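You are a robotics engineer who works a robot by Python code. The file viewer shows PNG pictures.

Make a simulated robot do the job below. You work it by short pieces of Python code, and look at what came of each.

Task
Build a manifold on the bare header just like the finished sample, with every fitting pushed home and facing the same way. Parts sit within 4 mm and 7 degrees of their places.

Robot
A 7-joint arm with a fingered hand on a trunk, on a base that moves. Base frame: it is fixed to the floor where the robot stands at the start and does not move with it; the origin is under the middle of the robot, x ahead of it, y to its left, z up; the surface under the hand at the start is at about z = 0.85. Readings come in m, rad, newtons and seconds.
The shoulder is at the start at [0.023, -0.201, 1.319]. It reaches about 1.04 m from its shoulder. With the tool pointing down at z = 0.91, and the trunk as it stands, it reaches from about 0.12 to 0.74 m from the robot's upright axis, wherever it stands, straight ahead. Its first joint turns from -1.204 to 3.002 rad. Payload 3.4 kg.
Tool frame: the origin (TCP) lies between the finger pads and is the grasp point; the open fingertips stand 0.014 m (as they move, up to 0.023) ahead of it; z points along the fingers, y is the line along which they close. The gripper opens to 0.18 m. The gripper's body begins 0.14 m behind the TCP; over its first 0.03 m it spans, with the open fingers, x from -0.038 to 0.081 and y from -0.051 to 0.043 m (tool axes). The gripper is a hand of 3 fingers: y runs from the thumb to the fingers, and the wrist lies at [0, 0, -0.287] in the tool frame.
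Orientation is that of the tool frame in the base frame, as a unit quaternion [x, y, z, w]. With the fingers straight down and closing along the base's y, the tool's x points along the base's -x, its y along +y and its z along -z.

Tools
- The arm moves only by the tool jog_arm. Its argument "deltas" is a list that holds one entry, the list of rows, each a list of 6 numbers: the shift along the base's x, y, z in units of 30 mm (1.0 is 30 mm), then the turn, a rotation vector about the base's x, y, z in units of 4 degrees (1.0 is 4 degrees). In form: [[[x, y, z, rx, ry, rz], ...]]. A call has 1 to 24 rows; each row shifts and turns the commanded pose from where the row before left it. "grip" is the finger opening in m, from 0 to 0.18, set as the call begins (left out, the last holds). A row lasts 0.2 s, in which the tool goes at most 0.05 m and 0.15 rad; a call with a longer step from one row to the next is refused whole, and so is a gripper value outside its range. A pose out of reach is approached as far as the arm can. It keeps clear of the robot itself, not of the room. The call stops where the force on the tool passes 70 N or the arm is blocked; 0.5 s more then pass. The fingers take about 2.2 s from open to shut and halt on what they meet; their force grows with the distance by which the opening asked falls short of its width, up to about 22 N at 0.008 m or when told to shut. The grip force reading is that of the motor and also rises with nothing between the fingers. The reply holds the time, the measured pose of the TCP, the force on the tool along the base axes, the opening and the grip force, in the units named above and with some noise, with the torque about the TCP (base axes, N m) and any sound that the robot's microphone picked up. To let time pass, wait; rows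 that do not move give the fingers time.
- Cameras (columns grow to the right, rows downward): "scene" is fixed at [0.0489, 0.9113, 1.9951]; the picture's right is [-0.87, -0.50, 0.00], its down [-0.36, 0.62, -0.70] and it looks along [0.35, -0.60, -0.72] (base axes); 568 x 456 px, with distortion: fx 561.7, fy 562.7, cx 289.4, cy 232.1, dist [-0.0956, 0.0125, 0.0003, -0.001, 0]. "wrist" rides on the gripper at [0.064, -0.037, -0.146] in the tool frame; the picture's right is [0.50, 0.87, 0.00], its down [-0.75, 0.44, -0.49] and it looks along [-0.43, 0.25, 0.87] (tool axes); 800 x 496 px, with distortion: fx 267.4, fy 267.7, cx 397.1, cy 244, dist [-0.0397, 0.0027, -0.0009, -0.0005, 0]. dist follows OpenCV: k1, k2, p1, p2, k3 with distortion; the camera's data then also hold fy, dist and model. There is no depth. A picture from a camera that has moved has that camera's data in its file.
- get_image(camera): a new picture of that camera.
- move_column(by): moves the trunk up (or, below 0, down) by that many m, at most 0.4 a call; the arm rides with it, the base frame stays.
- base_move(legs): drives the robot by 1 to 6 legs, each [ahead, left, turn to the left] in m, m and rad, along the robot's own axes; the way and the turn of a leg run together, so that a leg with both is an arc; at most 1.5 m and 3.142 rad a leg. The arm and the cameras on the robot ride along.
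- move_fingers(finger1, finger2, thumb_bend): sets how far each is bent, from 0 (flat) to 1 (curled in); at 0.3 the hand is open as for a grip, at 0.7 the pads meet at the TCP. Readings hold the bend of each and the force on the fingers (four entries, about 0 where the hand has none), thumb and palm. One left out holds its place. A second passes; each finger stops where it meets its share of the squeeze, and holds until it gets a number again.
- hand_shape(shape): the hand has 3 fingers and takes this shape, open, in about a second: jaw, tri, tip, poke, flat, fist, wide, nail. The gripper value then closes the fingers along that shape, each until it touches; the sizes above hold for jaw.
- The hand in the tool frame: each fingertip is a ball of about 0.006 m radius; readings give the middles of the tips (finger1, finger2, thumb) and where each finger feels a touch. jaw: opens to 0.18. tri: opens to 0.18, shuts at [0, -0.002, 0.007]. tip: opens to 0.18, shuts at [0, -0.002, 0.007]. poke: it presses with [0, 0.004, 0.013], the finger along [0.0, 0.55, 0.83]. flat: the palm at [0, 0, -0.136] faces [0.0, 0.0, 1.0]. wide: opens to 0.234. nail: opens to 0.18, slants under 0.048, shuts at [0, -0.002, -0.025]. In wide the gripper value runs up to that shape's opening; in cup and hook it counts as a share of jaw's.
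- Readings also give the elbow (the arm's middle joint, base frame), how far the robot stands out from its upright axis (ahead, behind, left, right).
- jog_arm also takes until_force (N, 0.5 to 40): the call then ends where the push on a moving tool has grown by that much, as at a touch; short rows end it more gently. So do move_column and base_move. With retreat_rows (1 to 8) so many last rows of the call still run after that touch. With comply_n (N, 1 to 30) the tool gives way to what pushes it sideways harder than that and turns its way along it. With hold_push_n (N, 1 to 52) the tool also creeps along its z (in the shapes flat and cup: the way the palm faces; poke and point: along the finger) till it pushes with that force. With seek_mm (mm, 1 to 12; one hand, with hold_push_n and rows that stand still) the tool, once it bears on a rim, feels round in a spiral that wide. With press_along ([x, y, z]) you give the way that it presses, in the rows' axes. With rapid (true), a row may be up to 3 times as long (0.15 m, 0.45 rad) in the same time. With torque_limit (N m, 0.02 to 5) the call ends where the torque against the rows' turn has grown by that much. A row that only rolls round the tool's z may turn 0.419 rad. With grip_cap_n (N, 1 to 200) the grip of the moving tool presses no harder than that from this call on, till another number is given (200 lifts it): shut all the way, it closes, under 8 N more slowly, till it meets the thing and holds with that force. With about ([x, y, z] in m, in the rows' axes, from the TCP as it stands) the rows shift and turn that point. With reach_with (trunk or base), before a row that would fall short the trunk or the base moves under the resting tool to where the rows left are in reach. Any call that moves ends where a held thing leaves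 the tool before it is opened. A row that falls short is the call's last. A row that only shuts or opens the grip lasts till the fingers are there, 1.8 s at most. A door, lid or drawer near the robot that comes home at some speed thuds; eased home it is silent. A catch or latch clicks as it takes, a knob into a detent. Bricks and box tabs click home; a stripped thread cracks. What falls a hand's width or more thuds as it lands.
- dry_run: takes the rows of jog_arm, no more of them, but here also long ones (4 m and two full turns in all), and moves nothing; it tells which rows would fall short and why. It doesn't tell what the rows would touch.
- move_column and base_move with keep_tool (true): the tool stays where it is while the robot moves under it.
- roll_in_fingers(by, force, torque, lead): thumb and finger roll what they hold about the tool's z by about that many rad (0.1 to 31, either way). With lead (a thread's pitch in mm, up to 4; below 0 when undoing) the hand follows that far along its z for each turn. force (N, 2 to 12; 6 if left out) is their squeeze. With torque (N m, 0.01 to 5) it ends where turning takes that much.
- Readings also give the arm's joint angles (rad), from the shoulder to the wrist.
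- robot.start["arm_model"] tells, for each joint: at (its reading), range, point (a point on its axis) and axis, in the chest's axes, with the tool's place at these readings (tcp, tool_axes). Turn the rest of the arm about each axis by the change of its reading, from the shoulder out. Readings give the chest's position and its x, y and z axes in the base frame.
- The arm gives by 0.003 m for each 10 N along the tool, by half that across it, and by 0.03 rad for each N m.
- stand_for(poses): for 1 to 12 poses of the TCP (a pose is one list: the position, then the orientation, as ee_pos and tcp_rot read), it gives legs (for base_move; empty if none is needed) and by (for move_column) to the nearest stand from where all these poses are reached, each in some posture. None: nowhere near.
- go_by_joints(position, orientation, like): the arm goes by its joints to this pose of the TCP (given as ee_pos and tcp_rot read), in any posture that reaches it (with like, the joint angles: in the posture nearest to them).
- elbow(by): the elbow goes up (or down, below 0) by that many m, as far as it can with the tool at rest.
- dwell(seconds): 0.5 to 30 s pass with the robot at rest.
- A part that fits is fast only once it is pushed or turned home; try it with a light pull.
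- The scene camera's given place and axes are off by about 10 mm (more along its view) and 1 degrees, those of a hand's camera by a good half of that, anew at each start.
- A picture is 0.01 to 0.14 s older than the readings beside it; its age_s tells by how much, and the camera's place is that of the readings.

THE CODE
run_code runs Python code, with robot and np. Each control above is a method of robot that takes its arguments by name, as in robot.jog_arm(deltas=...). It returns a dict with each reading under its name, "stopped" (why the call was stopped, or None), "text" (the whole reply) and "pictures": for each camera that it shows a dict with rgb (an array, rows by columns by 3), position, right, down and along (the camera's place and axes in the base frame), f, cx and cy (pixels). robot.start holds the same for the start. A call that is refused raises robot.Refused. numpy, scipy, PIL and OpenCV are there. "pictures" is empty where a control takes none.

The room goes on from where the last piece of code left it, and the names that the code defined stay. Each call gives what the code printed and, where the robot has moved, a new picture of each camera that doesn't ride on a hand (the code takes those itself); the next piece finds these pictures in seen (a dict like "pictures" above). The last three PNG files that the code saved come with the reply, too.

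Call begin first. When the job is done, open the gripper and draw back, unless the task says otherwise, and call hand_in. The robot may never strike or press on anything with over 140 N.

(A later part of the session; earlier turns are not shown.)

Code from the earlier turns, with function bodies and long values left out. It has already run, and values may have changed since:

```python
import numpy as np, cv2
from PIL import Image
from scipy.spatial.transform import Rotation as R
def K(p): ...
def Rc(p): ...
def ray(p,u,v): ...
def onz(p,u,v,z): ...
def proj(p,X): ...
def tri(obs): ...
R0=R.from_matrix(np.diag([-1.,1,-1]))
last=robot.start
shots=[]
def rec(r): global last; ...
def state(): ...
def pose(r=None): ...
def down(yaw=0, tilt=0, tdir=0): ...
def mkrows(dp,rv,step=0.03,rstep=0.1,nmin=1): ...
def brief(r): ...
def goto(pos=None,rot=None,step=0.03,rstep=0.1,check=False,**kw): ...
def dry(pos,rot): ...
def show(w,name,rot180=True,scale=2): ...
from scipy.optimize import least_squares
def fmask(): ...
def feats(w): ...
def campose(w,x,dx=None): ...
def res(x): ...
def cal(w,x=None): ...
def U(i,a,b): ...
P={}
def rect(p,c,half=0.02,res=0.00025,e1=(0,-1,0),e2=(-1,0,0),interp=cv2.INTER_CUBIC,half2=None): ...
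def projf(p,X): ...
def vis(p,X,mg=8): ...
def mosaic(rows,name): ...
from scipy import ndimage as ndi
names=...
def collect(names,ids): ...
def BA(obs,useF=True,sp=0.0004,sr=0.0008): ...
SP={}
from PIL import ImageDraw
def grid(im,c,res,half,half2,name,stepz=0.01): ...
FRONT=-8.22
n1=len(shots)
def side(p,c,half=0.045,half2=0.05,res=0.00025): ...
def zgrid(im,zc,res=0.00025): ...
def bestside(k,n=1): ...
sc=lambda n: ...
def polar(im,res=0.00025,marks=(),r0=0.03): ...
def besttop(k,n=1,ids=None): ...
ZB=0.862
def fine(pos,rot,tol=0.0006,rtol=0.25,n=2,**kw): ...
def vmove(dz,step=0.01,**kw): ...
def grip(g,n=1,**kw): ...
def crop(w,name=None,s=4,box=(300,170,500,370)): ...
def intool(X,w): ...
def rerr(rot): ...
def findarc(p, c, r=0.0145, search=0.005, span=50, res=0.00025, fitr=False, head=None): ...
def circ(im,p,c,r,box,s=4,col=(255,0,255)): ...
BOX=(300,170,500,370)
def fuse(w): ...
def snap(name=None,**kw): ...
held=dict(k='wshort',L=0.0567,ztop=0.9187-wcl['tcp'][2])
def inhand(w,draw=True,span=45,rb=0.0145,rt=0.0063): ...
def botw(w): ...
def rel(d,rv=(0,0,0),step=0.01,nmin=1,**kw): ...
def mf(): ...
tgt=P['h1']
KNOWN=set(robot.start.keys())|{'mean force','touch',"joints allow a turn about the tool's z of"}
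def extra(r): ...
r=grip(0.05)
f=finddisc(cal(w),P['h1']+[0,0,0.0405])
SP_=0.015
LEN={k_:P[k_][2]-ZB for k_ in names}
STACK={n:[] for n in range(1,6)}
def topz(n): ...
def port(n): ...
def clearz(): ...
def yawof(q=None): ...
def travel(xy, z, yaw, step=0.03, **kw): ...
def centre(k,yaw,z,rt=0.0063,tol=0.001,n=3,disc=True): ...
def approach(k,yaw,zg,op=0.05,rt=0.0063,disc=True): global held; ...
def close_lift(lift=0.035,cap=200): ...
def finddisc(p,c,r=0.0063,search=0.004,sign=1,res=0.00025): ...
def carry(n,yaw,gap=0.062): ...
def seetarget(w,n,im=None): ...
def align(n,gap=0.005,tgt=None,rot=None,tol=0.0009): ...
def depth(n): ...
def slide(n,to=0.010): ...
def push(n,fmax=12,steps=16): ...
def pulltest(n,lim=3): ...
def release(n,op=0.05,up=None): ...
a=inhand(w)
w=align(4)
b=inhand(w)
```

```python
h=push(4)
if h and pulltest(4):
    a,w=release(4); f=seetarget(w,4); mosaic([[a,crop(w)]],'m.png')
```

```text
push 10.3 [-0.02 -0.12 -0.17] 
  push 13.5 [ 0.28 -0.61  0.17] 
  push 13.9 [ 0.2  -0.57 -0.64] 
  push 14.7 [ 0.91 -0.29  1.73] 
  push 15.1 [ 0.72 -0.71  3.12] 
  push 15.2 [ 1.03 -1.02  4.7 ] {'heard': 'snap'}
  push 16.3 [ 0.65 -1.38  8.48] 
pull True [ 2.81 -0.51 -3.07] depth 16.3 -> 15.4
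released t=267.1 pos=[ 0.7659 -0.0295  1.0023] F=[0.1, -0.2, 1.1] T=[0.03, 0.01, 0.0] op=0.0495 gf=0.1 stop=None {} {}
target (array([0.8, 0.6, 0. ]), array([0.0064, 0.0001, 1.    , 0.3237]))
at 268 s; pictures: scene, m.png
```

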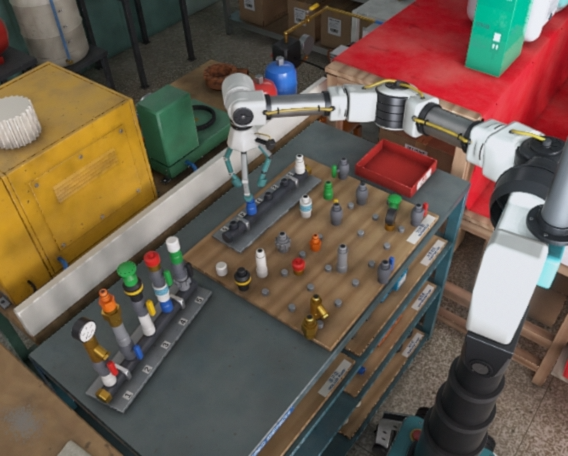

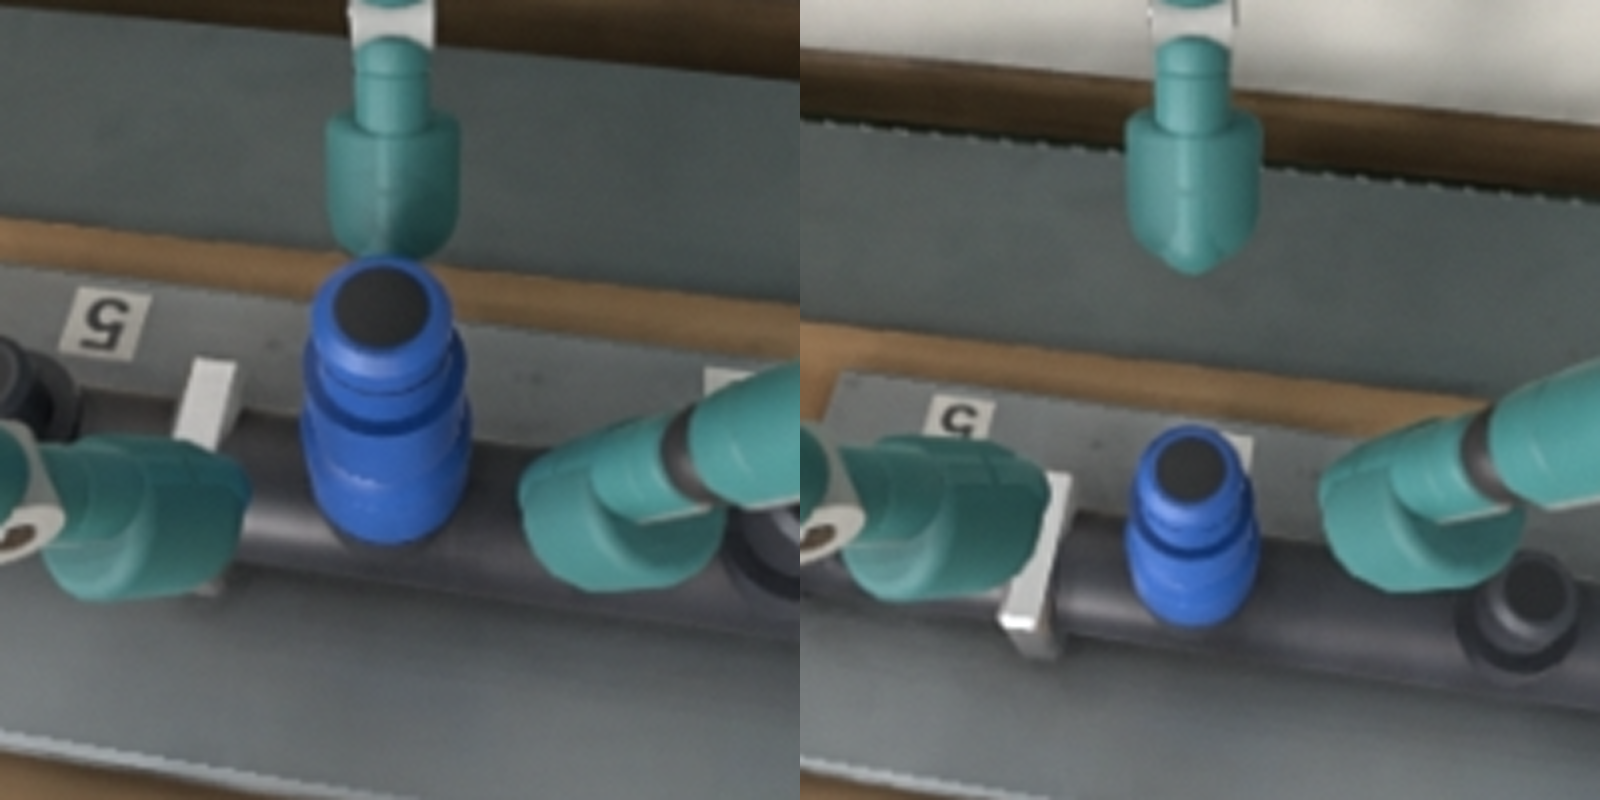

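```python
def unwrap(p,c,r,z0,z1,a0,span=100,res=0.00025,dd=0.25):
    a=np.radians(a0+np.arange(-span,span+0.01,dd)); z=np.arange(z1,z0,-res)
    A_,Z=np.meshgrid(a,z); X=np.stack([c[0]+r*np.cos(A_),c[1]+r*np.sin(A_),Z],-1)
    uv=projf(p,X.reshape(-1,3)).reshape(*Z.shape,2).astype(np.float32)
    I=Image.fromarray(cv2.remap(p['rgb'],uv[...,0],uv[...,1],cv2.INTER_CUBIC)); D=ImageDraw.Draw(I)
    for t in range(-span,span+1,10):
        x_=(t+span)/dd; D.line([(x_,0),(x_,8)],fill=(255,255,0)); D.text((x_-6,9),str(t),fill=(255,255,0))
    return np.array(I)
c5=np.r_[SP['cap'][:2],0]; c2=sc(2); c4=np.r_[SP['vent'][:2],0]
rows=[]
rows.append([unwrap(cal(shots[i]),c5,0.0215,0.895,0.935,183.58,span=90) for i in (4,5)])
rows.append([unwrap(cal(shots[i]),c5,0.0215,0.895,0.935,183.58,span=90) for i in (n1+1,15)])
rows.append([unwrap(cal(shots[i]),c2,0.0205,1.04,1.08,183.58,span=90) for i in (4,5)])
rows.append([unwrap(cal(shots[i]),c2,0.016,1.08,1.12,183.58,span=90) for i in (4,5)])
rows.append([unwrap(cal(shots[i]),c4,0.017,0.95,0.99,183.58,span=90) for i in (4,n1+1)])
rows.append([unwrap(cal(shots[i]),P['filter'],0.017,0.88,0.92,a_,span=90) for i,a_ in ((n1+6,180),(19,-90))])
rows.append([unwrap(cal(shots[i]),P['union'],0.0215,0.865,0.905,a_,span=90) for i,a_ in ((n1+6,180),(n1+1,180))])
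mosaic(rows,'m.png')
```

```text
at 268 s; pictures: m.png
```

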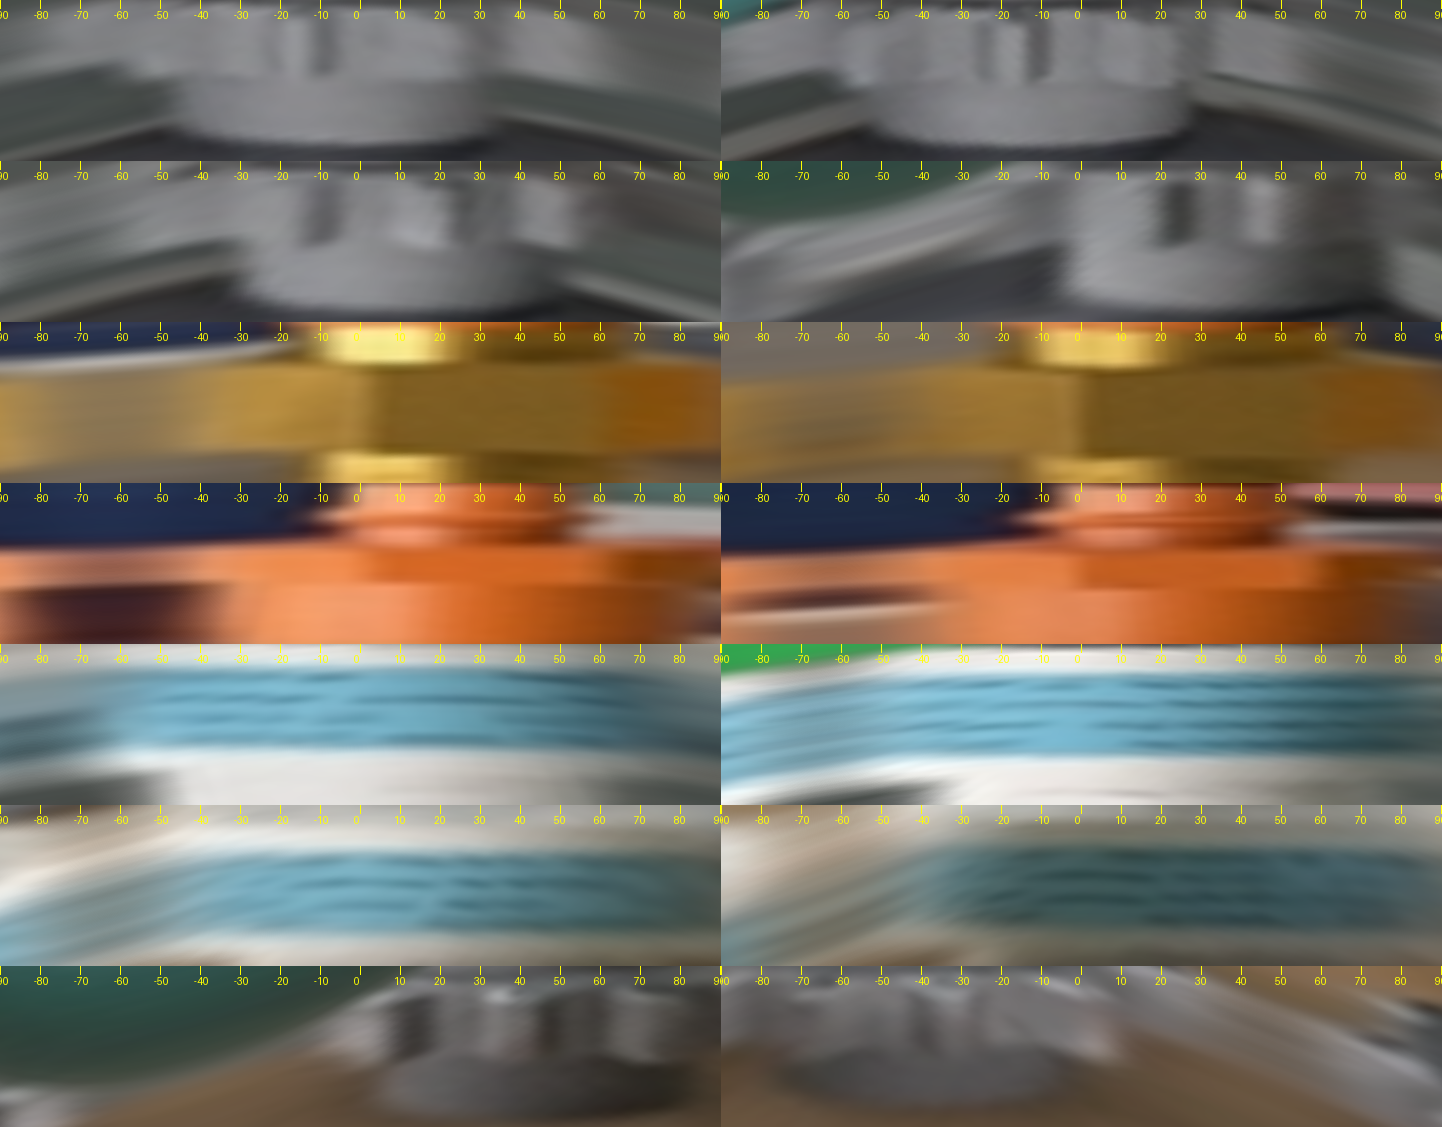

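```python
a=approach('union',-30,0.034,op=0.062)
wp=held['wpre']
c=polar(rect(cal(wp),np.r_[P['union'][:2],0.897],0.04,res=0.0001),marks=[4+36*i for i in range(10)])
w=close_lift()
b=inhand(w)
mosaic([[c,b]],'m.png')
```

```text
centre err [ 1.1  0.7 -1.2] [-0.1 -0.1 -0. ]
 centre err [1.3 1.2 0.8] [-0.1 -0.1 -0.1]
 centre err [ 0.1 -0.4  0.4] [-0.1 -0.1 -0.1]
closed t=277.9 pos=[0.6349 0.0191 0.8956] F=[0.7, -0.7, -0.1] T=[-0.02, -0.02, 0.02] op=0.0399 gf=21.9 stop=None [20.4, 19.9, 0.1, 0.1, 21.9, 0.0] {}
lift t=280.0 pos=[0.6349 0.0176 0.916 ] F=[0.6, 0.1, -0.5] T=[0.03, -0.01, -0.06] op=0.0399 gf=22.1 stop=None {}
t=281.5 pos=[0.6347 0.0181 0.9302] F=[-0.2, -0.3, -0.6] T=[0.0, -0.04, 0.02] op=0.0401 gf=21.7 stop=None [21.7, 21.2, 0.1, 0.0, 20.6, 0.0] [-0.29, -0.32, -0.41] {}
top [ -1.2239   4.0576 -27.0269] r 6.54 bot [-0.8356  1.8288 33.6072] q [0.11 0.08 0.95 0.27] tilt xy deg [1.474 1.556]
at 281 s; pictures: scene, m.png
```

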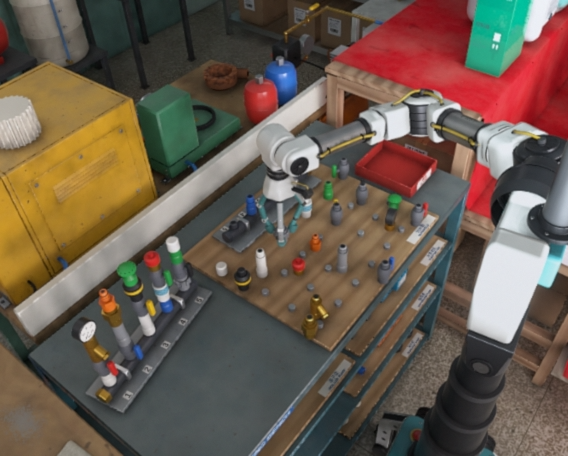

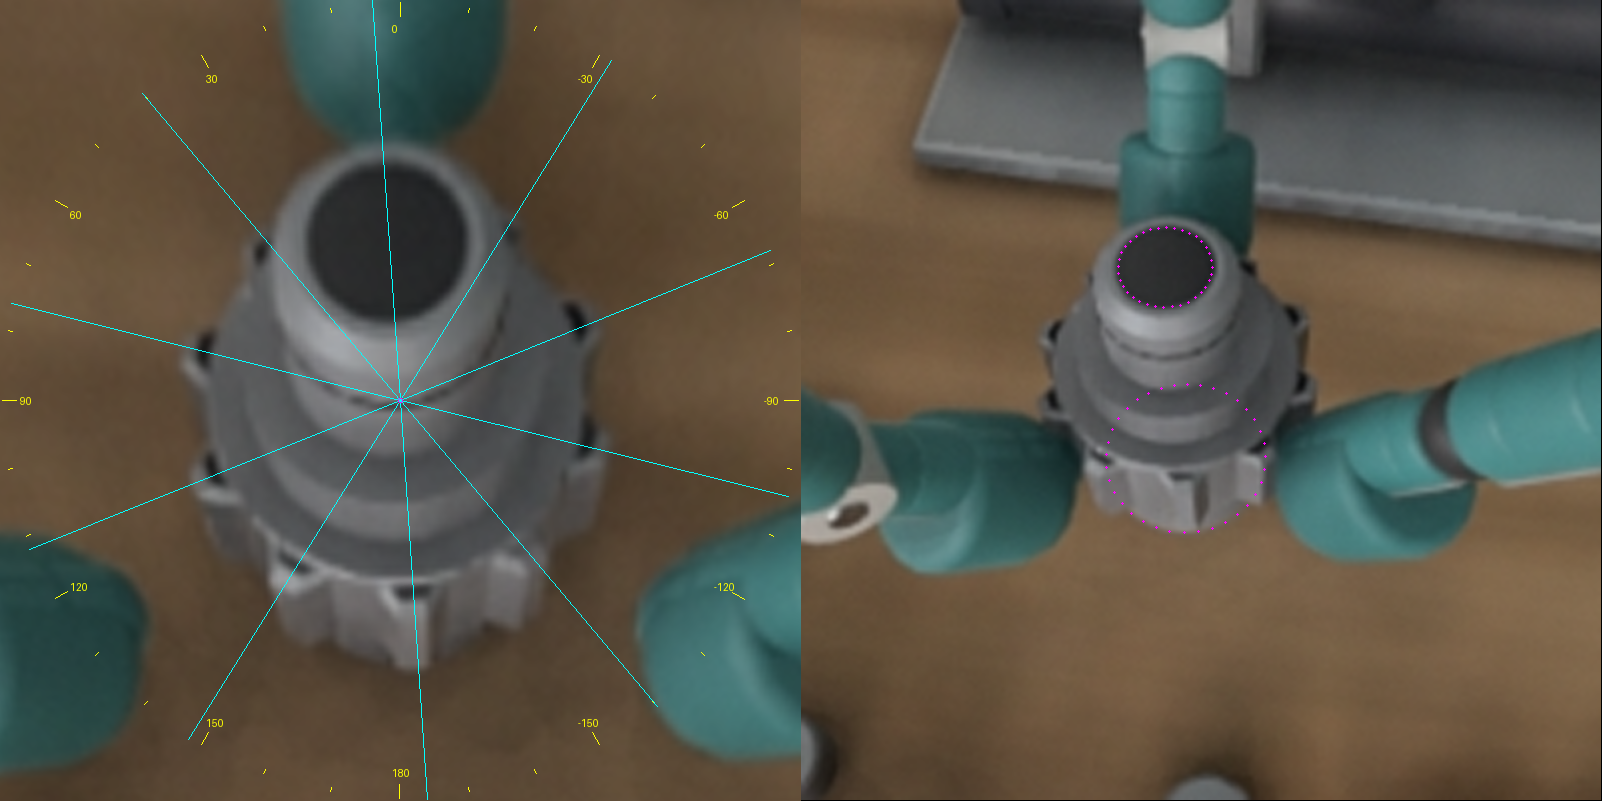

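```python
def rawfit(w,t0):
    p=cal(w); rt=held.get('rt',0.0063); rb=held.get('rb',0.0145); La=held.get('La',held['L'])
    t=finddisc(p,t0,r=rt,search=0.006)
    b=findarc(p,t[0]-[0,0,La],r=rb,span=held.get('span',45),search=0.004)
    im=crop(w); circ(im,p,t[0],rt,BOX); circ(im,p,b[0],rb,BOX)
    return t,b,im
def inhand(w):
    if 'bias' not in held:
        wp=held['wpre']; t,b,im=rawfit(wp,np.r_[P[held['k']][:2],ZB+held['L']])
        held['bias']=R.from_quat(wp['quat']).inv().apply(np.r_[(b[0]-t[0])[:2],0]); held['impre']=im
        print('bias',held['bias']*1000)
    q=R.from_quat(w['quat'])
    t,b,im=rawfit(w,w['tcp']+q.apply(held.get('t',[0,0,-held['ztop']])))
    La=held.get('La',held['L'])
    bb=t[0]+(b[0]-q.apply(held['bias'])-t[0])*held['L']/La
    held['t']=intool(t[0],w); held['b']=intool(bb,w); ax=t[0]-bb; held['ax']=ax/np.linalg.norm(ax)
    print('top',np.round(held['t']*1000,1),'r',round(t[1]*1000,2),'bot',np.round(held['b']*1000,1),'q',np.round([t[2]*1000,b[2]*1000,b[3],b[4]],2),'tilt xy deg',np.round(np.degrees(ax[:2]/ax[2]),1))
    return im
held.update(rb=0.0205,La=0.0606-0.016,span=35)
b=inhand(w)
w=carry(5,-24); a=inhand(w); seetarget(w,5,a)
mosaic([[held['impre'],a]],'m.png')
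```

```text
bias [-1.4414 -1.9174 -0.0044]
top [ -1.2   4.1 -27. ] r 6.53 bot [ 0.3  4.7 33.6] q [0.09 0.51 0.95 0.24] tilt xy deg [ 1.1 -1.4]
top [ -0.9   3.1 -27. ] r 6.59 bot [ 2.4  6.3 33.6] q [0.07 0.44 0.95 0.37] tilt xy deg [ 1.3 -3.7]
target (array([-0.6,  0.8,  0. ]), array([0.0067, 0.0004, 0.9792, 0.224 ]))
at 287 s; pictures: scene, m.png
```

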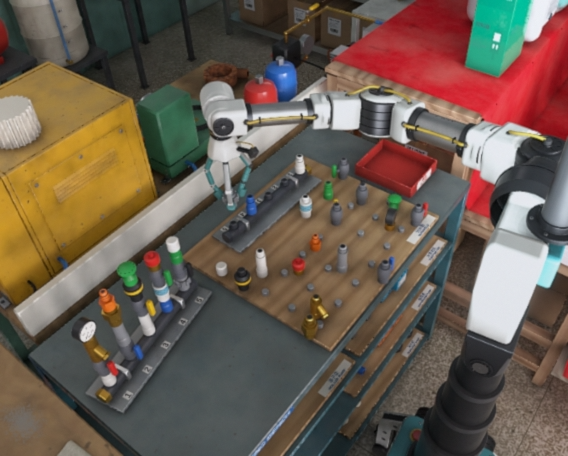

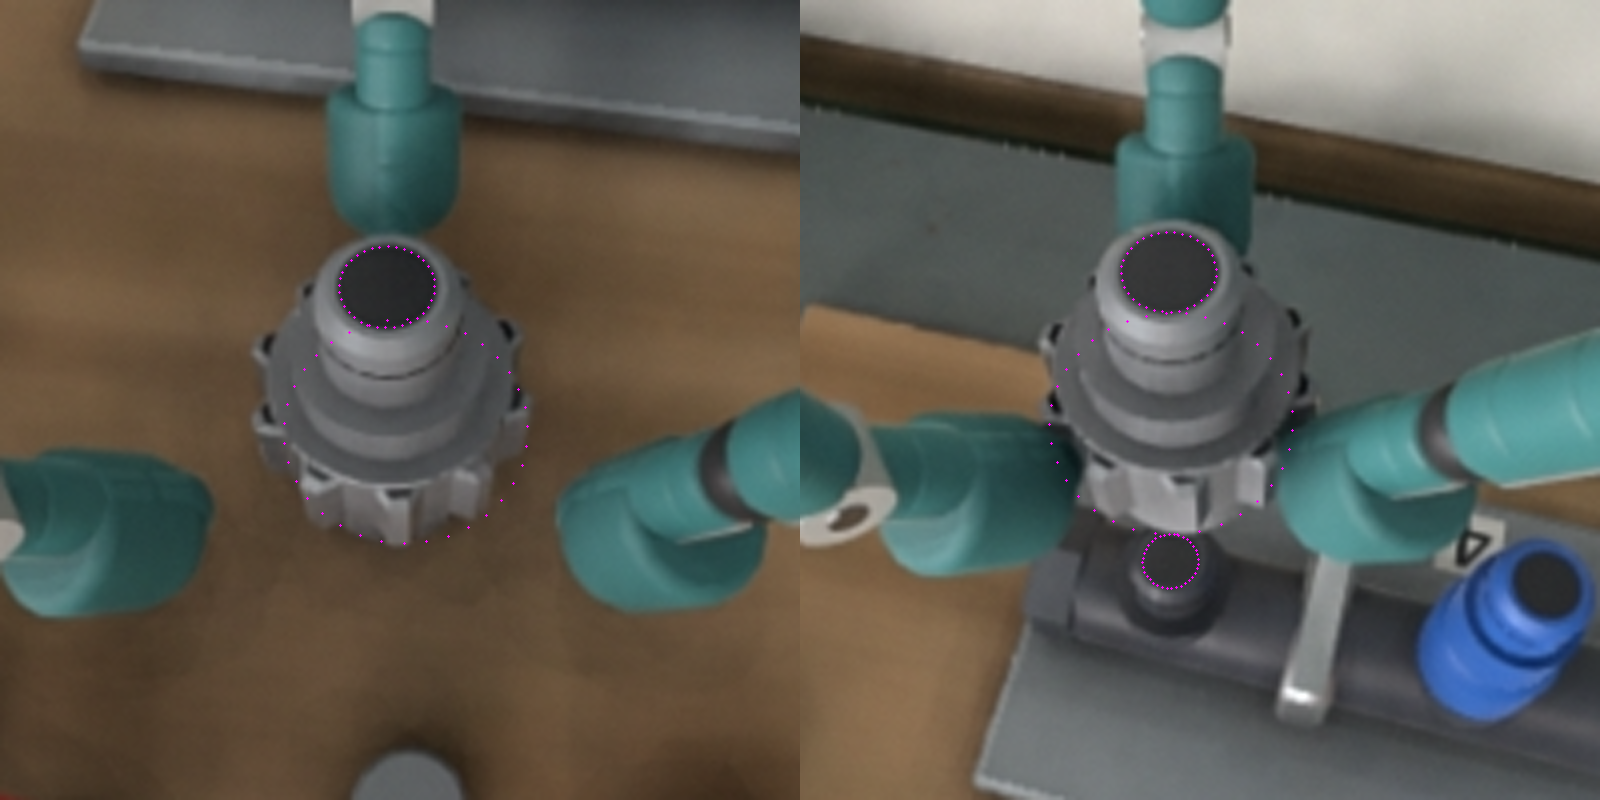

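```python
held['b']=np.array([-0.0013,0.0024,0.0336])
w=align(5)
r=slide(5)
a=crop(snap())
if depth(5)>8:
    h=push(5)
    if h and pulltest(5):
        a,w=release(5,op=0.06); f=seetarget(w,5)
        mosaic([[a,polar(rect(cal(w),port(5)-[0,0,0.0255],0.04,res=0.0001),marks=[FRONT+18+36*i for i in range(10)])]],'m.png')
else: mosaic([[a]],'m.png')
```

```text
align err [-0.7  1.1 -0.2]
 align err [-0.7  1.3 -0.2]
 align err [-0.4  1.  -0.7]
 align err [-0.2 -1.8 -0.1]
slide depth 2.5 F [ 1.18 -2.55 -0.73] T [-0.06, -0.02, 0.01] stopped in row 7: the force on the tool changed by as much as was asked; the commanded pose now lies on the row's line, as far along as the tool got {'stopped in row 7': "the force on the tool changed by as much as was asked; the commanded pose now lies on the row's line, as far along as the tool got"}
at 298 s; pictures: scene, m.png
```

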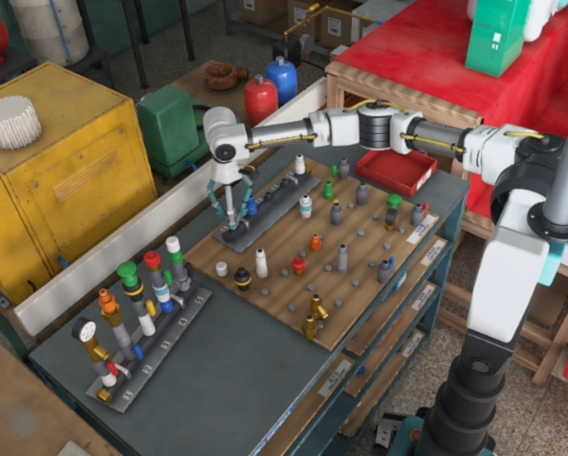

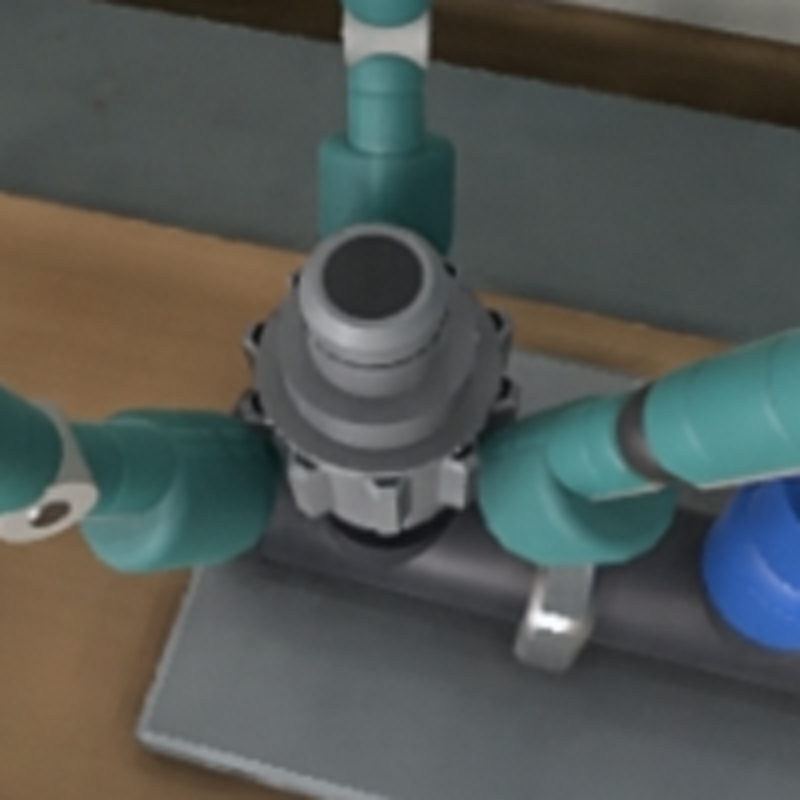

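```python
def extra(r): return {k:v for k,v in r.items() if k not in KNOWN and not k.startswith('stopped')}
def slide(n,to=0.010,tries=5):
    for i in range(tries):
        f=mf()
        if np.hypot(*f[:2])>1.0:
            d=f[:2]*0.0005; d*=min(1,0.0015/np.linalg.norm(d)); rel(np.r_[d,0],nmin=2)
        r=rel([0,0,-max(0.0005,to-depth(n)/1000)],step=0.002,until_force=3.5); e=extra(r); f=mf()
        print('slide depth',round(depth(n),1),'F',f,'T',last['ft_torque'],bool(r['stopped']),e)
        if depth(n)>to*1000-2.5: return True
        if f[2]>5: return False
    return False
if slide(5):
    h=push(5)
    if h and pulltest(5):
        a,w=release(5,op=0.06); f=seetarget(w,5)
        mosaic([[a,polar(rect(cal(w),port(5)-[0,0,0.0255],0.04,res=0.0001),marks=[FRONT+18+36*i for i in range(10)])]],'m.png')
else: mosaic([[crop(snap())]],'m.png')
```

```text
slide depth 9.7 F [ 1.27 -0.51  0.16] T [-0.02, -0.03, -0.05] False {}
  push 11.3 [ 0.71 -0.13  0.17] 
  push 14.0 [0.21 0.14 0.05] 
  push 14.9 [ 0.59 -0.32  0.66] 
  push 15.1 [ 1.17 -0.53  2.67] 
  push 15.2 [ 1.92 -0.61  4.51] {'heard': 'snap'}
  push 15.3 [ 0.78 -0.86  7.5 ] 
pull True [ 1.58 -0.89 -5.03] depth 15.3 -> 13.7
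released t=317.4 pos=[0.7759 0.0431 1.0073] F=[0.1, 0.0, -0.5] T=[-0.01, -0.03, 0.01] op=0.0605 gf=0.1 stop=None {} {}
target (array([1.2, 0.3, 0. ]), array([0.0066, 0.0001, 1.    , 0.3435]))
at 318 s; pictures: scene, m.png
```

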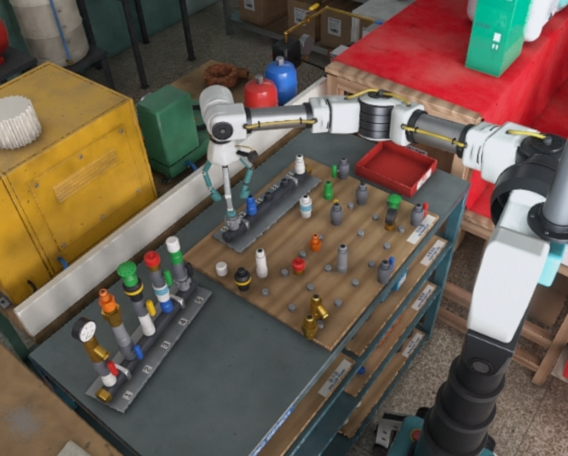

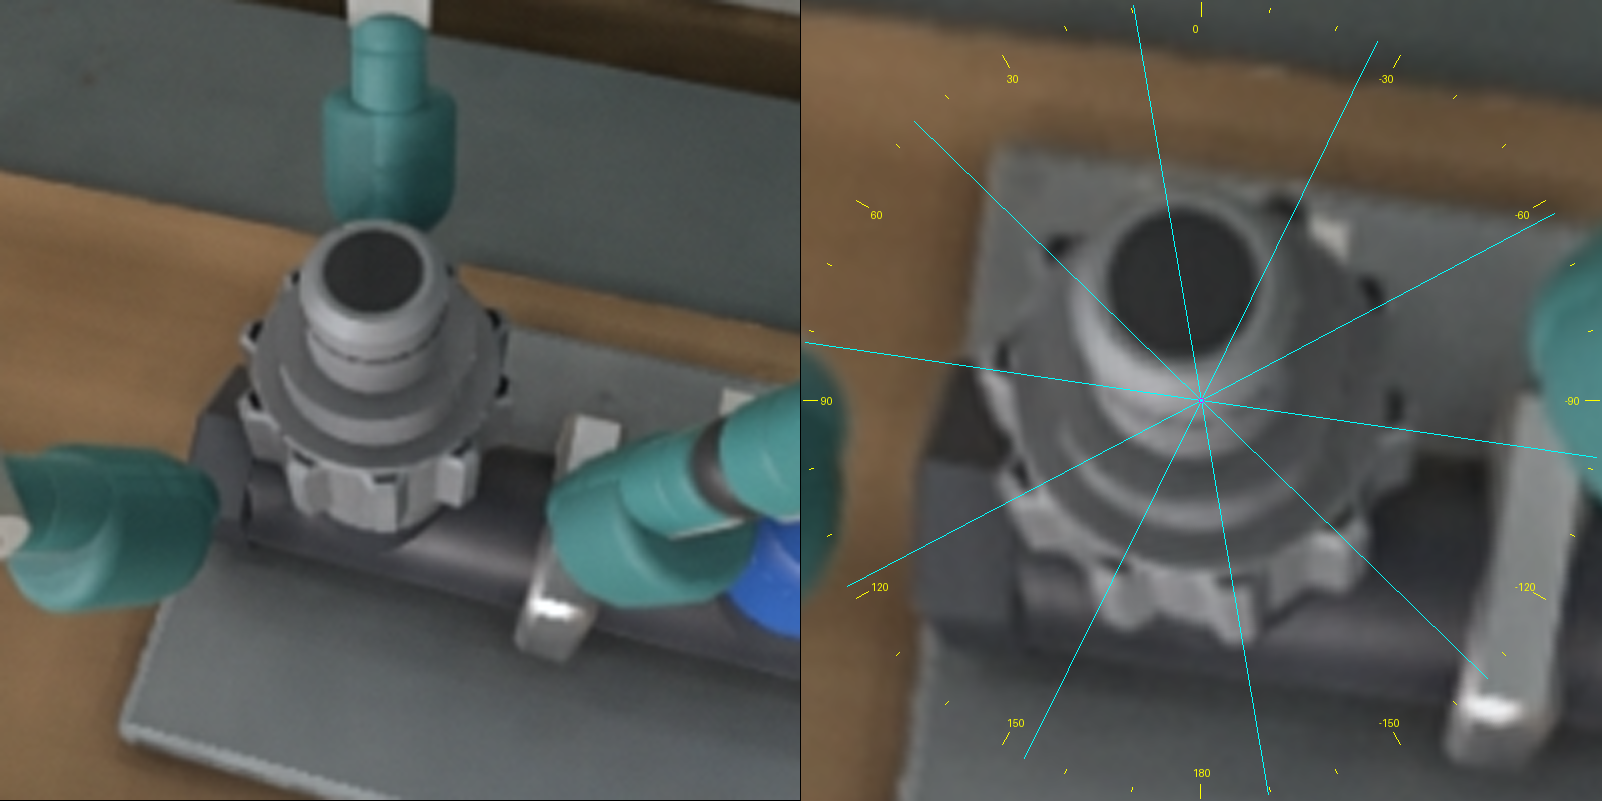

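```python
vmove(0.06,step=0.015)
travel([0.62,-0.01],1.06,-68.5)
w=snap()
r=rec(robot.base_move(legs=[[-0.11,0,0]])); print(r['stopped']); r=rec(robot.dwell(seconds=2)); print(r['robot x, y, heading'],r['ee_pos'])
print(dry([0.351,-0.011,1.02],down(-68.5)))
print(dry([0.351,-0.011,0.9],down(-68.5)))
```

```text
None
[-0.0673, 0.1677, -0.001] [0.5088, -0.01, 1.0602]
every row is in reach
fingertips at the last pose, as now bent (base frame): [[0.357, 0.025, 1.013], [0.381, -0.033, 1.013], [0.318, -0.024, 1.013]]
every row is in reach
fingertips at the last pose, as now bent (base frame): [[0.357, 0.025, 0.893], [0.381, -0.033, 0.893], [0.318, -0.024, 0.893]]
at 326 s; pictures: scene
```

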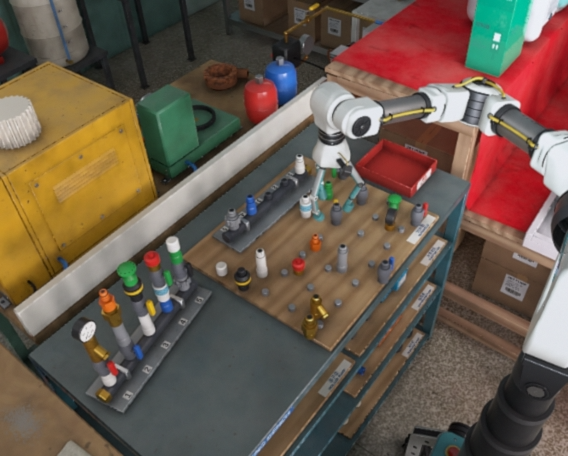

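```python
a=approach('vblue',-68.5,0.043,op=0.056)
wp=held['wpre']
def leverview(w,c,th,res=0.000125,half=0.05):
    im=polar(rect(cal(w),c,half,res=res),marks=[th]); h=im.shape[0]//2
    u=np.array([np.cos(np.radians(th)),np.sin(np.radians(th))]); v=np.array([-u[1],u[0]])
    q=np.array([u*a+v*b for a,b in [(0.028,-0.006),(0.038,-0.006),(0.038,0.006),(0.028,0.006)]])
    cv2.polylines(im,[np.round(np.c_[h-q[:,1]/res,h-q[:,0]/res]).astype(np.int32)],True,(255,0,255),1)
    return im
t=finddisc(cal(wp),P['vblue'])[0]
mosaic([[a,leverview(wp,t-[0,0,0.0155],-98.5)]],'m.png')
```

```text
centre err [0.7 0.7 0.7] [-0.  -0.1 -0.2]
 centre err [ 0.1 -0.7  0.9] [-0.  -0.1 -0.2]
at 334 s; pictures: scene, m.png
```

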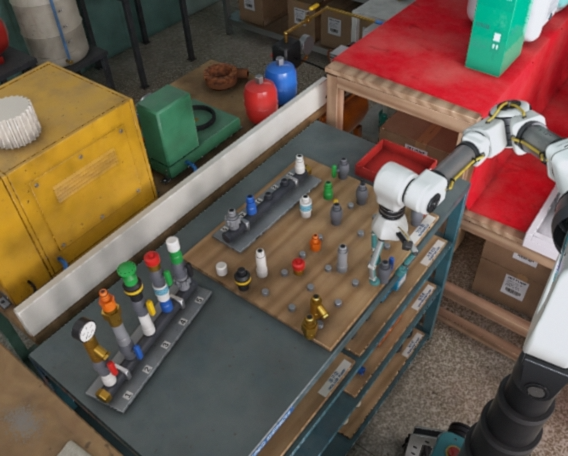

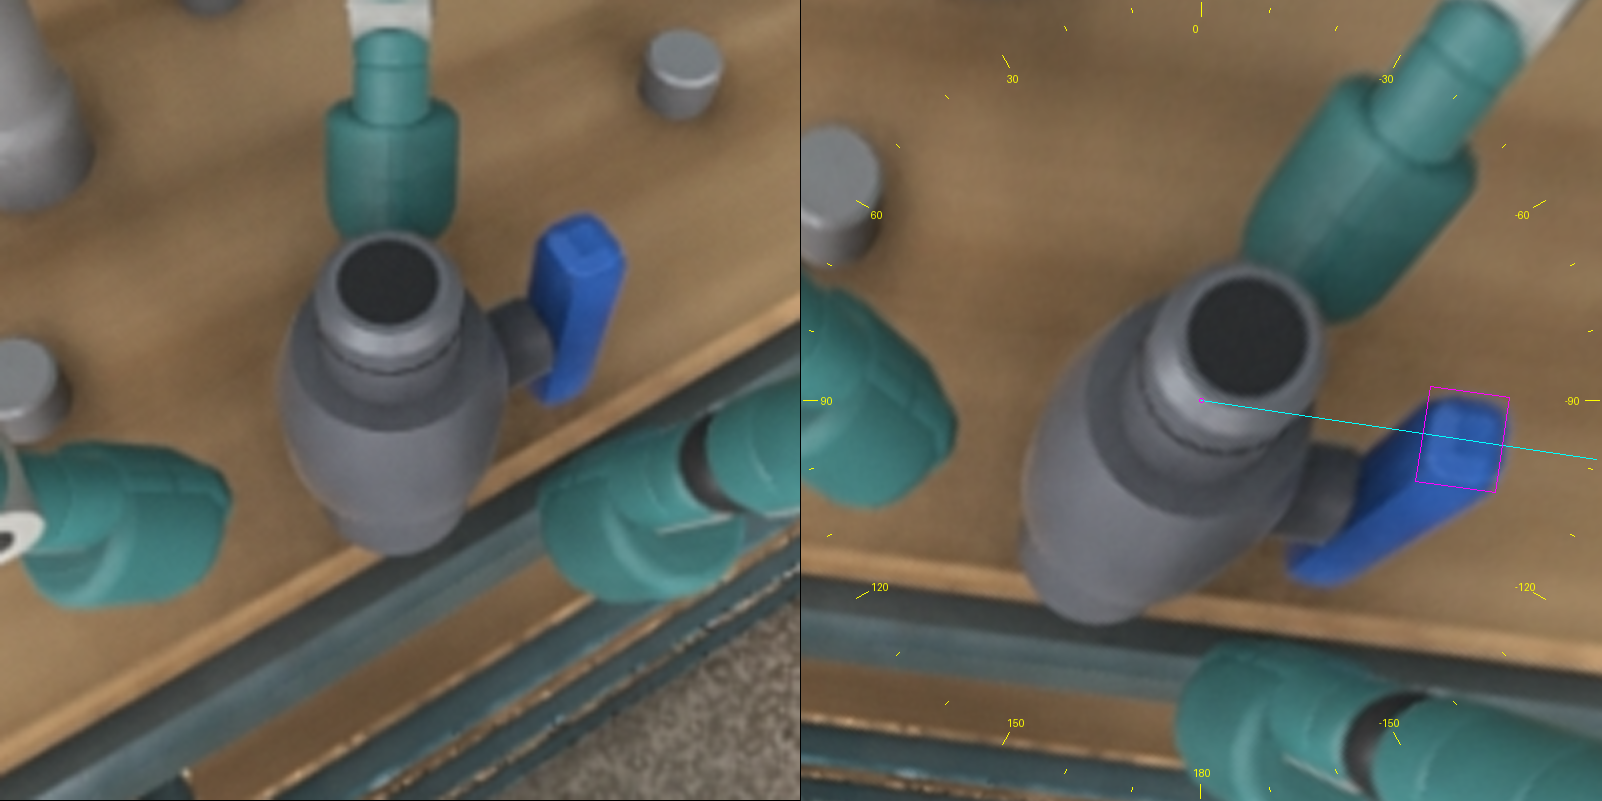

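```python
def leverpts():
    pts=[];b=0.0025
    for z,ins in [(-0.0155,b),(-0.0155-b,0),(-0.0645+b,0),(-0.0645,b)]:
        for sa in(-1,1):
            for sb in(-1,1):
                for a_,b_ in [(0.005-ins,0.006-b),(0.005-b,0.006-ins)]: pts.append([0.033+sa*a_,sb*b_,z])
    return np.array(pts)
LP=leverpts()
def leverfit(w,top,ax,th0,rng=14,im=None):
    p=cal(w); g=np.log(w['rgb'].astype(float)+15)
    gx=[ndi.gaussian_filter(g[...,i],0.6,order=(0,1)) for i in range(3)]; gy=[ndi.gaussian_filter(g[...,i],0.6,order=(1,0)) for i in range(3)]
    Rt=R.align_vectors([ax],[[0,0,1]])[0]; best=[]
    for th in np.arange(th0-rng,th0+rng,0.25):
        X=top+(Rt*R.from_euler('z',th,degrees=True)).apply(LP)
        h=cv2.convexHull(projf(p,X).astype(np.float32))[:,0].astype(float); s=[];L=0
        for a_,b_ in zip(h,np.roll(h,-1,0)):
            l=np.linalg.norm(b_-a_)
            if l<1e-3: continue
            m=max(1,int(l*2)); q=a_+(b_-a_)*((np.arange(m)+0.5)/m)[:,None]; nrm=np.array([b_[1]-a_[1],a_[0]-b_[0]])/l
            v=np.sqrt(sum((ndi.map_coordinates(gx[i],[q[:,1],q[:,0]],order=1)*nrm[0]+ndi.map_coordinates(gy[i],[q[:,1],q[:,0]],order=1)*nrm[1])**2 for i in range(3)))
            s.append(v.mean()*l);L+=l
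        best.append((sum(s)/L,th,h))
    s,th,h=max(best,key=lambda z:z[0])
    if im is not None: cv2.polylines(im,[np.round(np.c_[(799-h[:,0]-BOX[0]+0.5)*4-0.5,(495-h[:,1]-BOX[1]+0.5)*4-0.5]).astype(np.int32)],True,(255,255,255),1)
    return th,s
def heldlever(w,im,off=-30):
    q=R.from_quat(w['quat']); th,s=leverfit(w,w['tcp']+q.apply(held['t']),held['ax'],yawof(q)+held.get('off',off),im=im)
    held['off']=th-yawof(q); print('lever',round(th,1),'score',round(s,2),'off',round(held['off'],1)); return th
print(leverfit(wp,t,np.array([0,0,1.]),-98.5,im=a))
w=close_lift()
held['span']=35
b=inhand(w); heldlever(w,b)
mosaic([[a,b]],'m.png')
```

```text
(np.float64(-98.0), np.float64(0.15740326573002447))
closed t=335.5 pos=[ 0.3506 -0.0101  0.9034] F=[0.4, -0.5, 0.0] T=[-0.03, 0.0, -0.01] op=0.0317 gf=15.8 stop=None [15.5, 15.5, 0.1, 0.0, 17.0, 0.0] {}
lift t=337.5 pos=[ 0.3512 -0.0108  0.9253] F=[-0.4, -1.0, -1.5] T=[0.0, -0.01, -0.02] op=0.0317 gf=14.8 stop=None {}
t=338.9 pos=[ 0.3509 -0.0109  0.9395] F=[0.0, 0.4, -0.3] T=[-0.01, 0.0, 0.01] op=0.0317 gf=15.4 stop=None [14.1, 15.0, 0.0, 0.0, 15.9, 0.0] [-0.08, -0.03, -0.26] {}
bias [ 0.2151 -0.5516  0.0013]
top [ -2.2   2.1 -27.5] r 6.56 bot [-1.6  1.2 42.1] q [0.07 0.11 1.   0.2 ] tilt xy deg [ 1.1 -0.3]
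lever -98.3 score 0.16 off -30.0
at 339 s; pictures: scene, m.png
```

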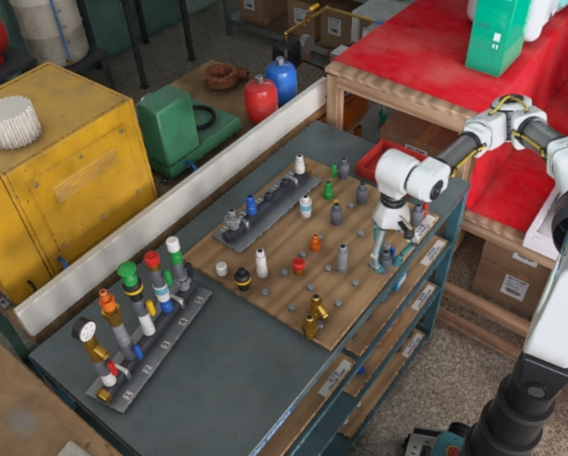

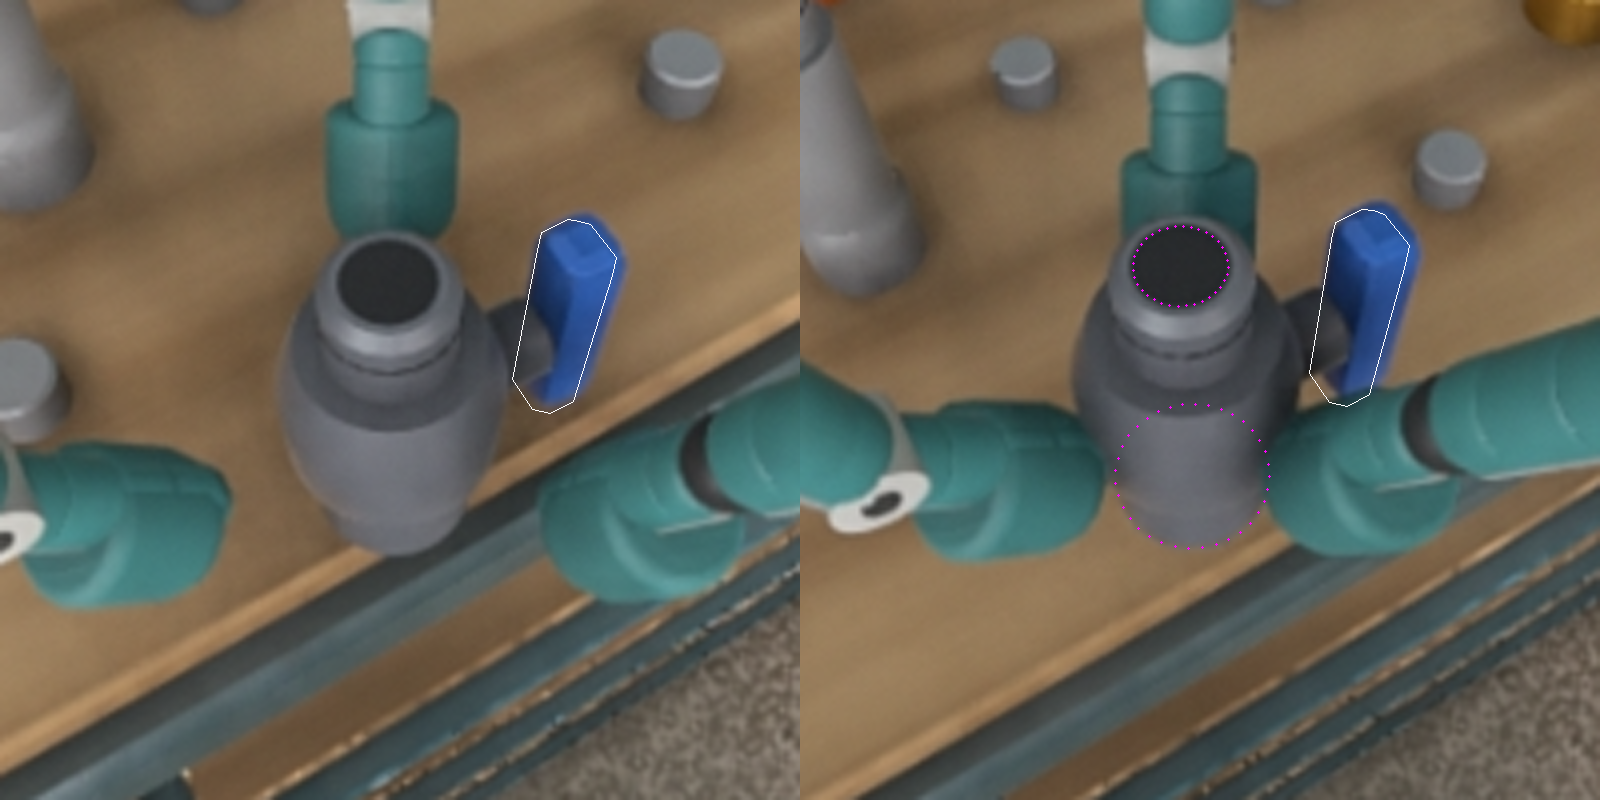

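```python
from scipy.optimize import minimize
def leverpts(rho=0.033,zt=-0.0155,zb=-0.0645,hr=0.005,ht=0.006,b=0.0025):
    pts=[]
    for z,ins in [(zt,b),(zt-b,0),(zb+b,0),(zb,b)]:
        for sa in(-1,1):
            for sb in(-1,1):
                for a_,b_ in [(hr-ins,ht-b),(hr-b,ht-ins)]: pts.append([rho+sa*a_,sb*b_,z])
    return np.array(pts)
def colmask(rgb,k):
    a=rgb.astype(float); r,g,b=a[...,0],a[...,1],a[...,2]; s=a.sum(2)+30
    v={'vblue':(b-np.maximum(r,g))/s*5,'vred':(r-np.maximum(g,b)-0.1*s)/s*4,'vgreen':(g-np.maximum(r,b))/s*5,'vyellow':(np.minimum(r,g)-b-0.12*s)/s*5}[k]
    return np.clip(v,0,1)
TH={'vblue':-98.5,'vred':-110.3,'vyellow':-59.4,'vgreen':61.0,'vblack':-67.3}
data=[]
for k_ in ['vblue','vred','vyellow','vgreen']:
    for i,w_ in enumerate(shots[:-1]):
        p=cal(w_); c=P[k_]+R.from_euler('z',TH[k_],degrees=True).apply([0.033,0,-0.03])
        if np.linalg.norm(c-p['position'])<0.36 and vis(p,c+[0,0,0.015],15) and vis(p,c-[0,0,0.03],15) and (w_['opening']>0.17 or k_=='vblue'):
            f=finddisc(p,P[k_])
            if not f or f[2]>0.0003 or np.linalg.norm(f[0]-P[k_])>0.002: continue
            u,v=projf(p,c)[0].astype(int); x0,y0=max(0,u-40),max(0,v-40)
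            m=cv2.resize(colmask(w_['rgb'][y0:v+40,x0:u+40],k_),None,fx=4,fy=4,interpolation=cv2.INTER_LINEAR)
            data.append((k_,i,p,f[0],x0,y0,m))
print([(d[0],d[1]) for d in data])
def rend(p,top,th,LPt,x0,y0,shape):
    uv=projf(p,top+R.from_euler('z',th,degrees=True).apply(LPt)); q=((uv-[x0,y0]+0.5)*4-0.5)*16
    M=np.zeros(shape,np.uint8); cv2.fillConvexPoly(M,cv2.convexHull(q.astype(np.int32)),255,cv2.LINE_AA,4); return cv2.GaussianBlur(M.astype(np.float32)/255,(0,0),2)
ks=['vblue','vred','vyellow','vgreen']
def cost(z):
    LPt=leverpts(*(z[:5]/1000)); c=0
    for k_,i,p,t,x0,y0,m in data:
        M=rend(p,t,z[5+ks.index(k_)],LPt,x0,y0,m.shape); c-=(M*(m-0.4)).sum()/ (np.linalg.norm(t-p['position'])**-2*10)
    return c
z=np.r_[34,-15,-62,5,6,[TH[k_] for k_ in ks]]
s=minimize(cost,z,method='Powell',options=dict(xtol=0.02,maxiter=4),bounds=[(v-4,v+4) for v in z]); print(s.x)
vmove(1.08-pose()[0][2],step=0.015)
travel([0.50,-0.05],1.08,-20,step=0.02)
r=rec(robot.base_move(legs=[[0.11,0,0]])); print(r['stopped']); r=rec(robot.dwell(seconds=2)); print(r['robot x, y, heading'],brief(r))
```

```text
[('vblue', 11), ('vblue', 29), ('vblue', 68), ('vblue', 69), ('vred', 11), ('vred', 29), ('vred', 30), ('vyellow', 8), ('vyellow', 9), ('vyellow', 12), ('vyellow', 19), ('vyellow', 27), ('vyellow', 29), ('vyellow', 30), ('vgreen', 17), ('vgreen', 18), ('vgreen', 19), ('vgreen', 27), ('vgreen', 28)]
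[  32.8869  -12.2842  -58.0087    5.1638    5.8404  -99.9137 -110.2922  -59.8228   58.7779]
None
[0.0419, 0.1712, 0.001] t=347.8 pos=[ 0.6088 -0.051   1.0799] F=[-1.3, 0.6, 0.3] T=[0.02, -0.01, 0.06] op=0.0316 gf=15.2 stop=None
at 348 s; pictures: scene
```

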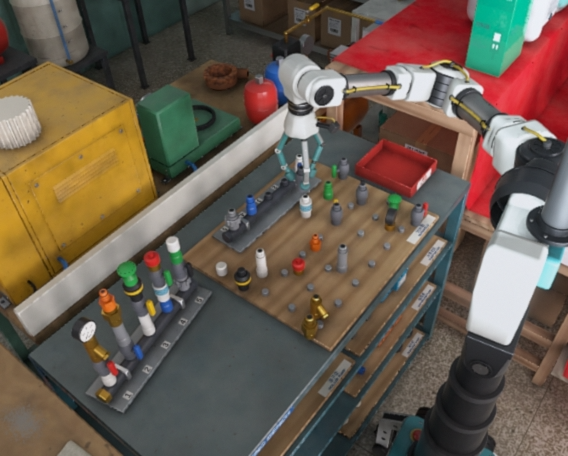

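```python
LP=leverpts(0.033,-0.0123,-0.058,0.0052,0.0058)
TH.update(vblue=-99.9,vred=-110.3,vyellow=-59.8,vgreen=58.8)
print(leverfit(wp,t,np.array([0,0,1.]),-98.5))
w=snap(); b=inhand(w); heldlever(w,b)
w=carry(2,FRONT-held['off']); a=inhand(w); heldlever(w,a); seetarget(w,2,a)
mosaic([[b,a]],'m.png')
```

```text
(np.float64(-100.75), np.float64(0.21140301818340126))
top [ -1.9   0.8 -27.5] r 6.63 bot [-1.5  1.2 42.1] q [0.06 0.12 1.   0.24] tilt xy deg [ 0.2 -0.4]
lever -51.4 score 0.19 off -31.3
top [ -1.8   0.5 -27.5] r 6.68 bot [-1.4  0.8 42.1] q [0.22 0.12 0.98 0.29] tilt xy deg [ 0.3 -0.1]
lever -9.5 score 0.19 off -32.5
target (array([-0. ,  0.9,  0. ]), array([0.0068, 0.0004, 0.7917, 0.1436]))
at 353 s; pictures: scene, m.png
```

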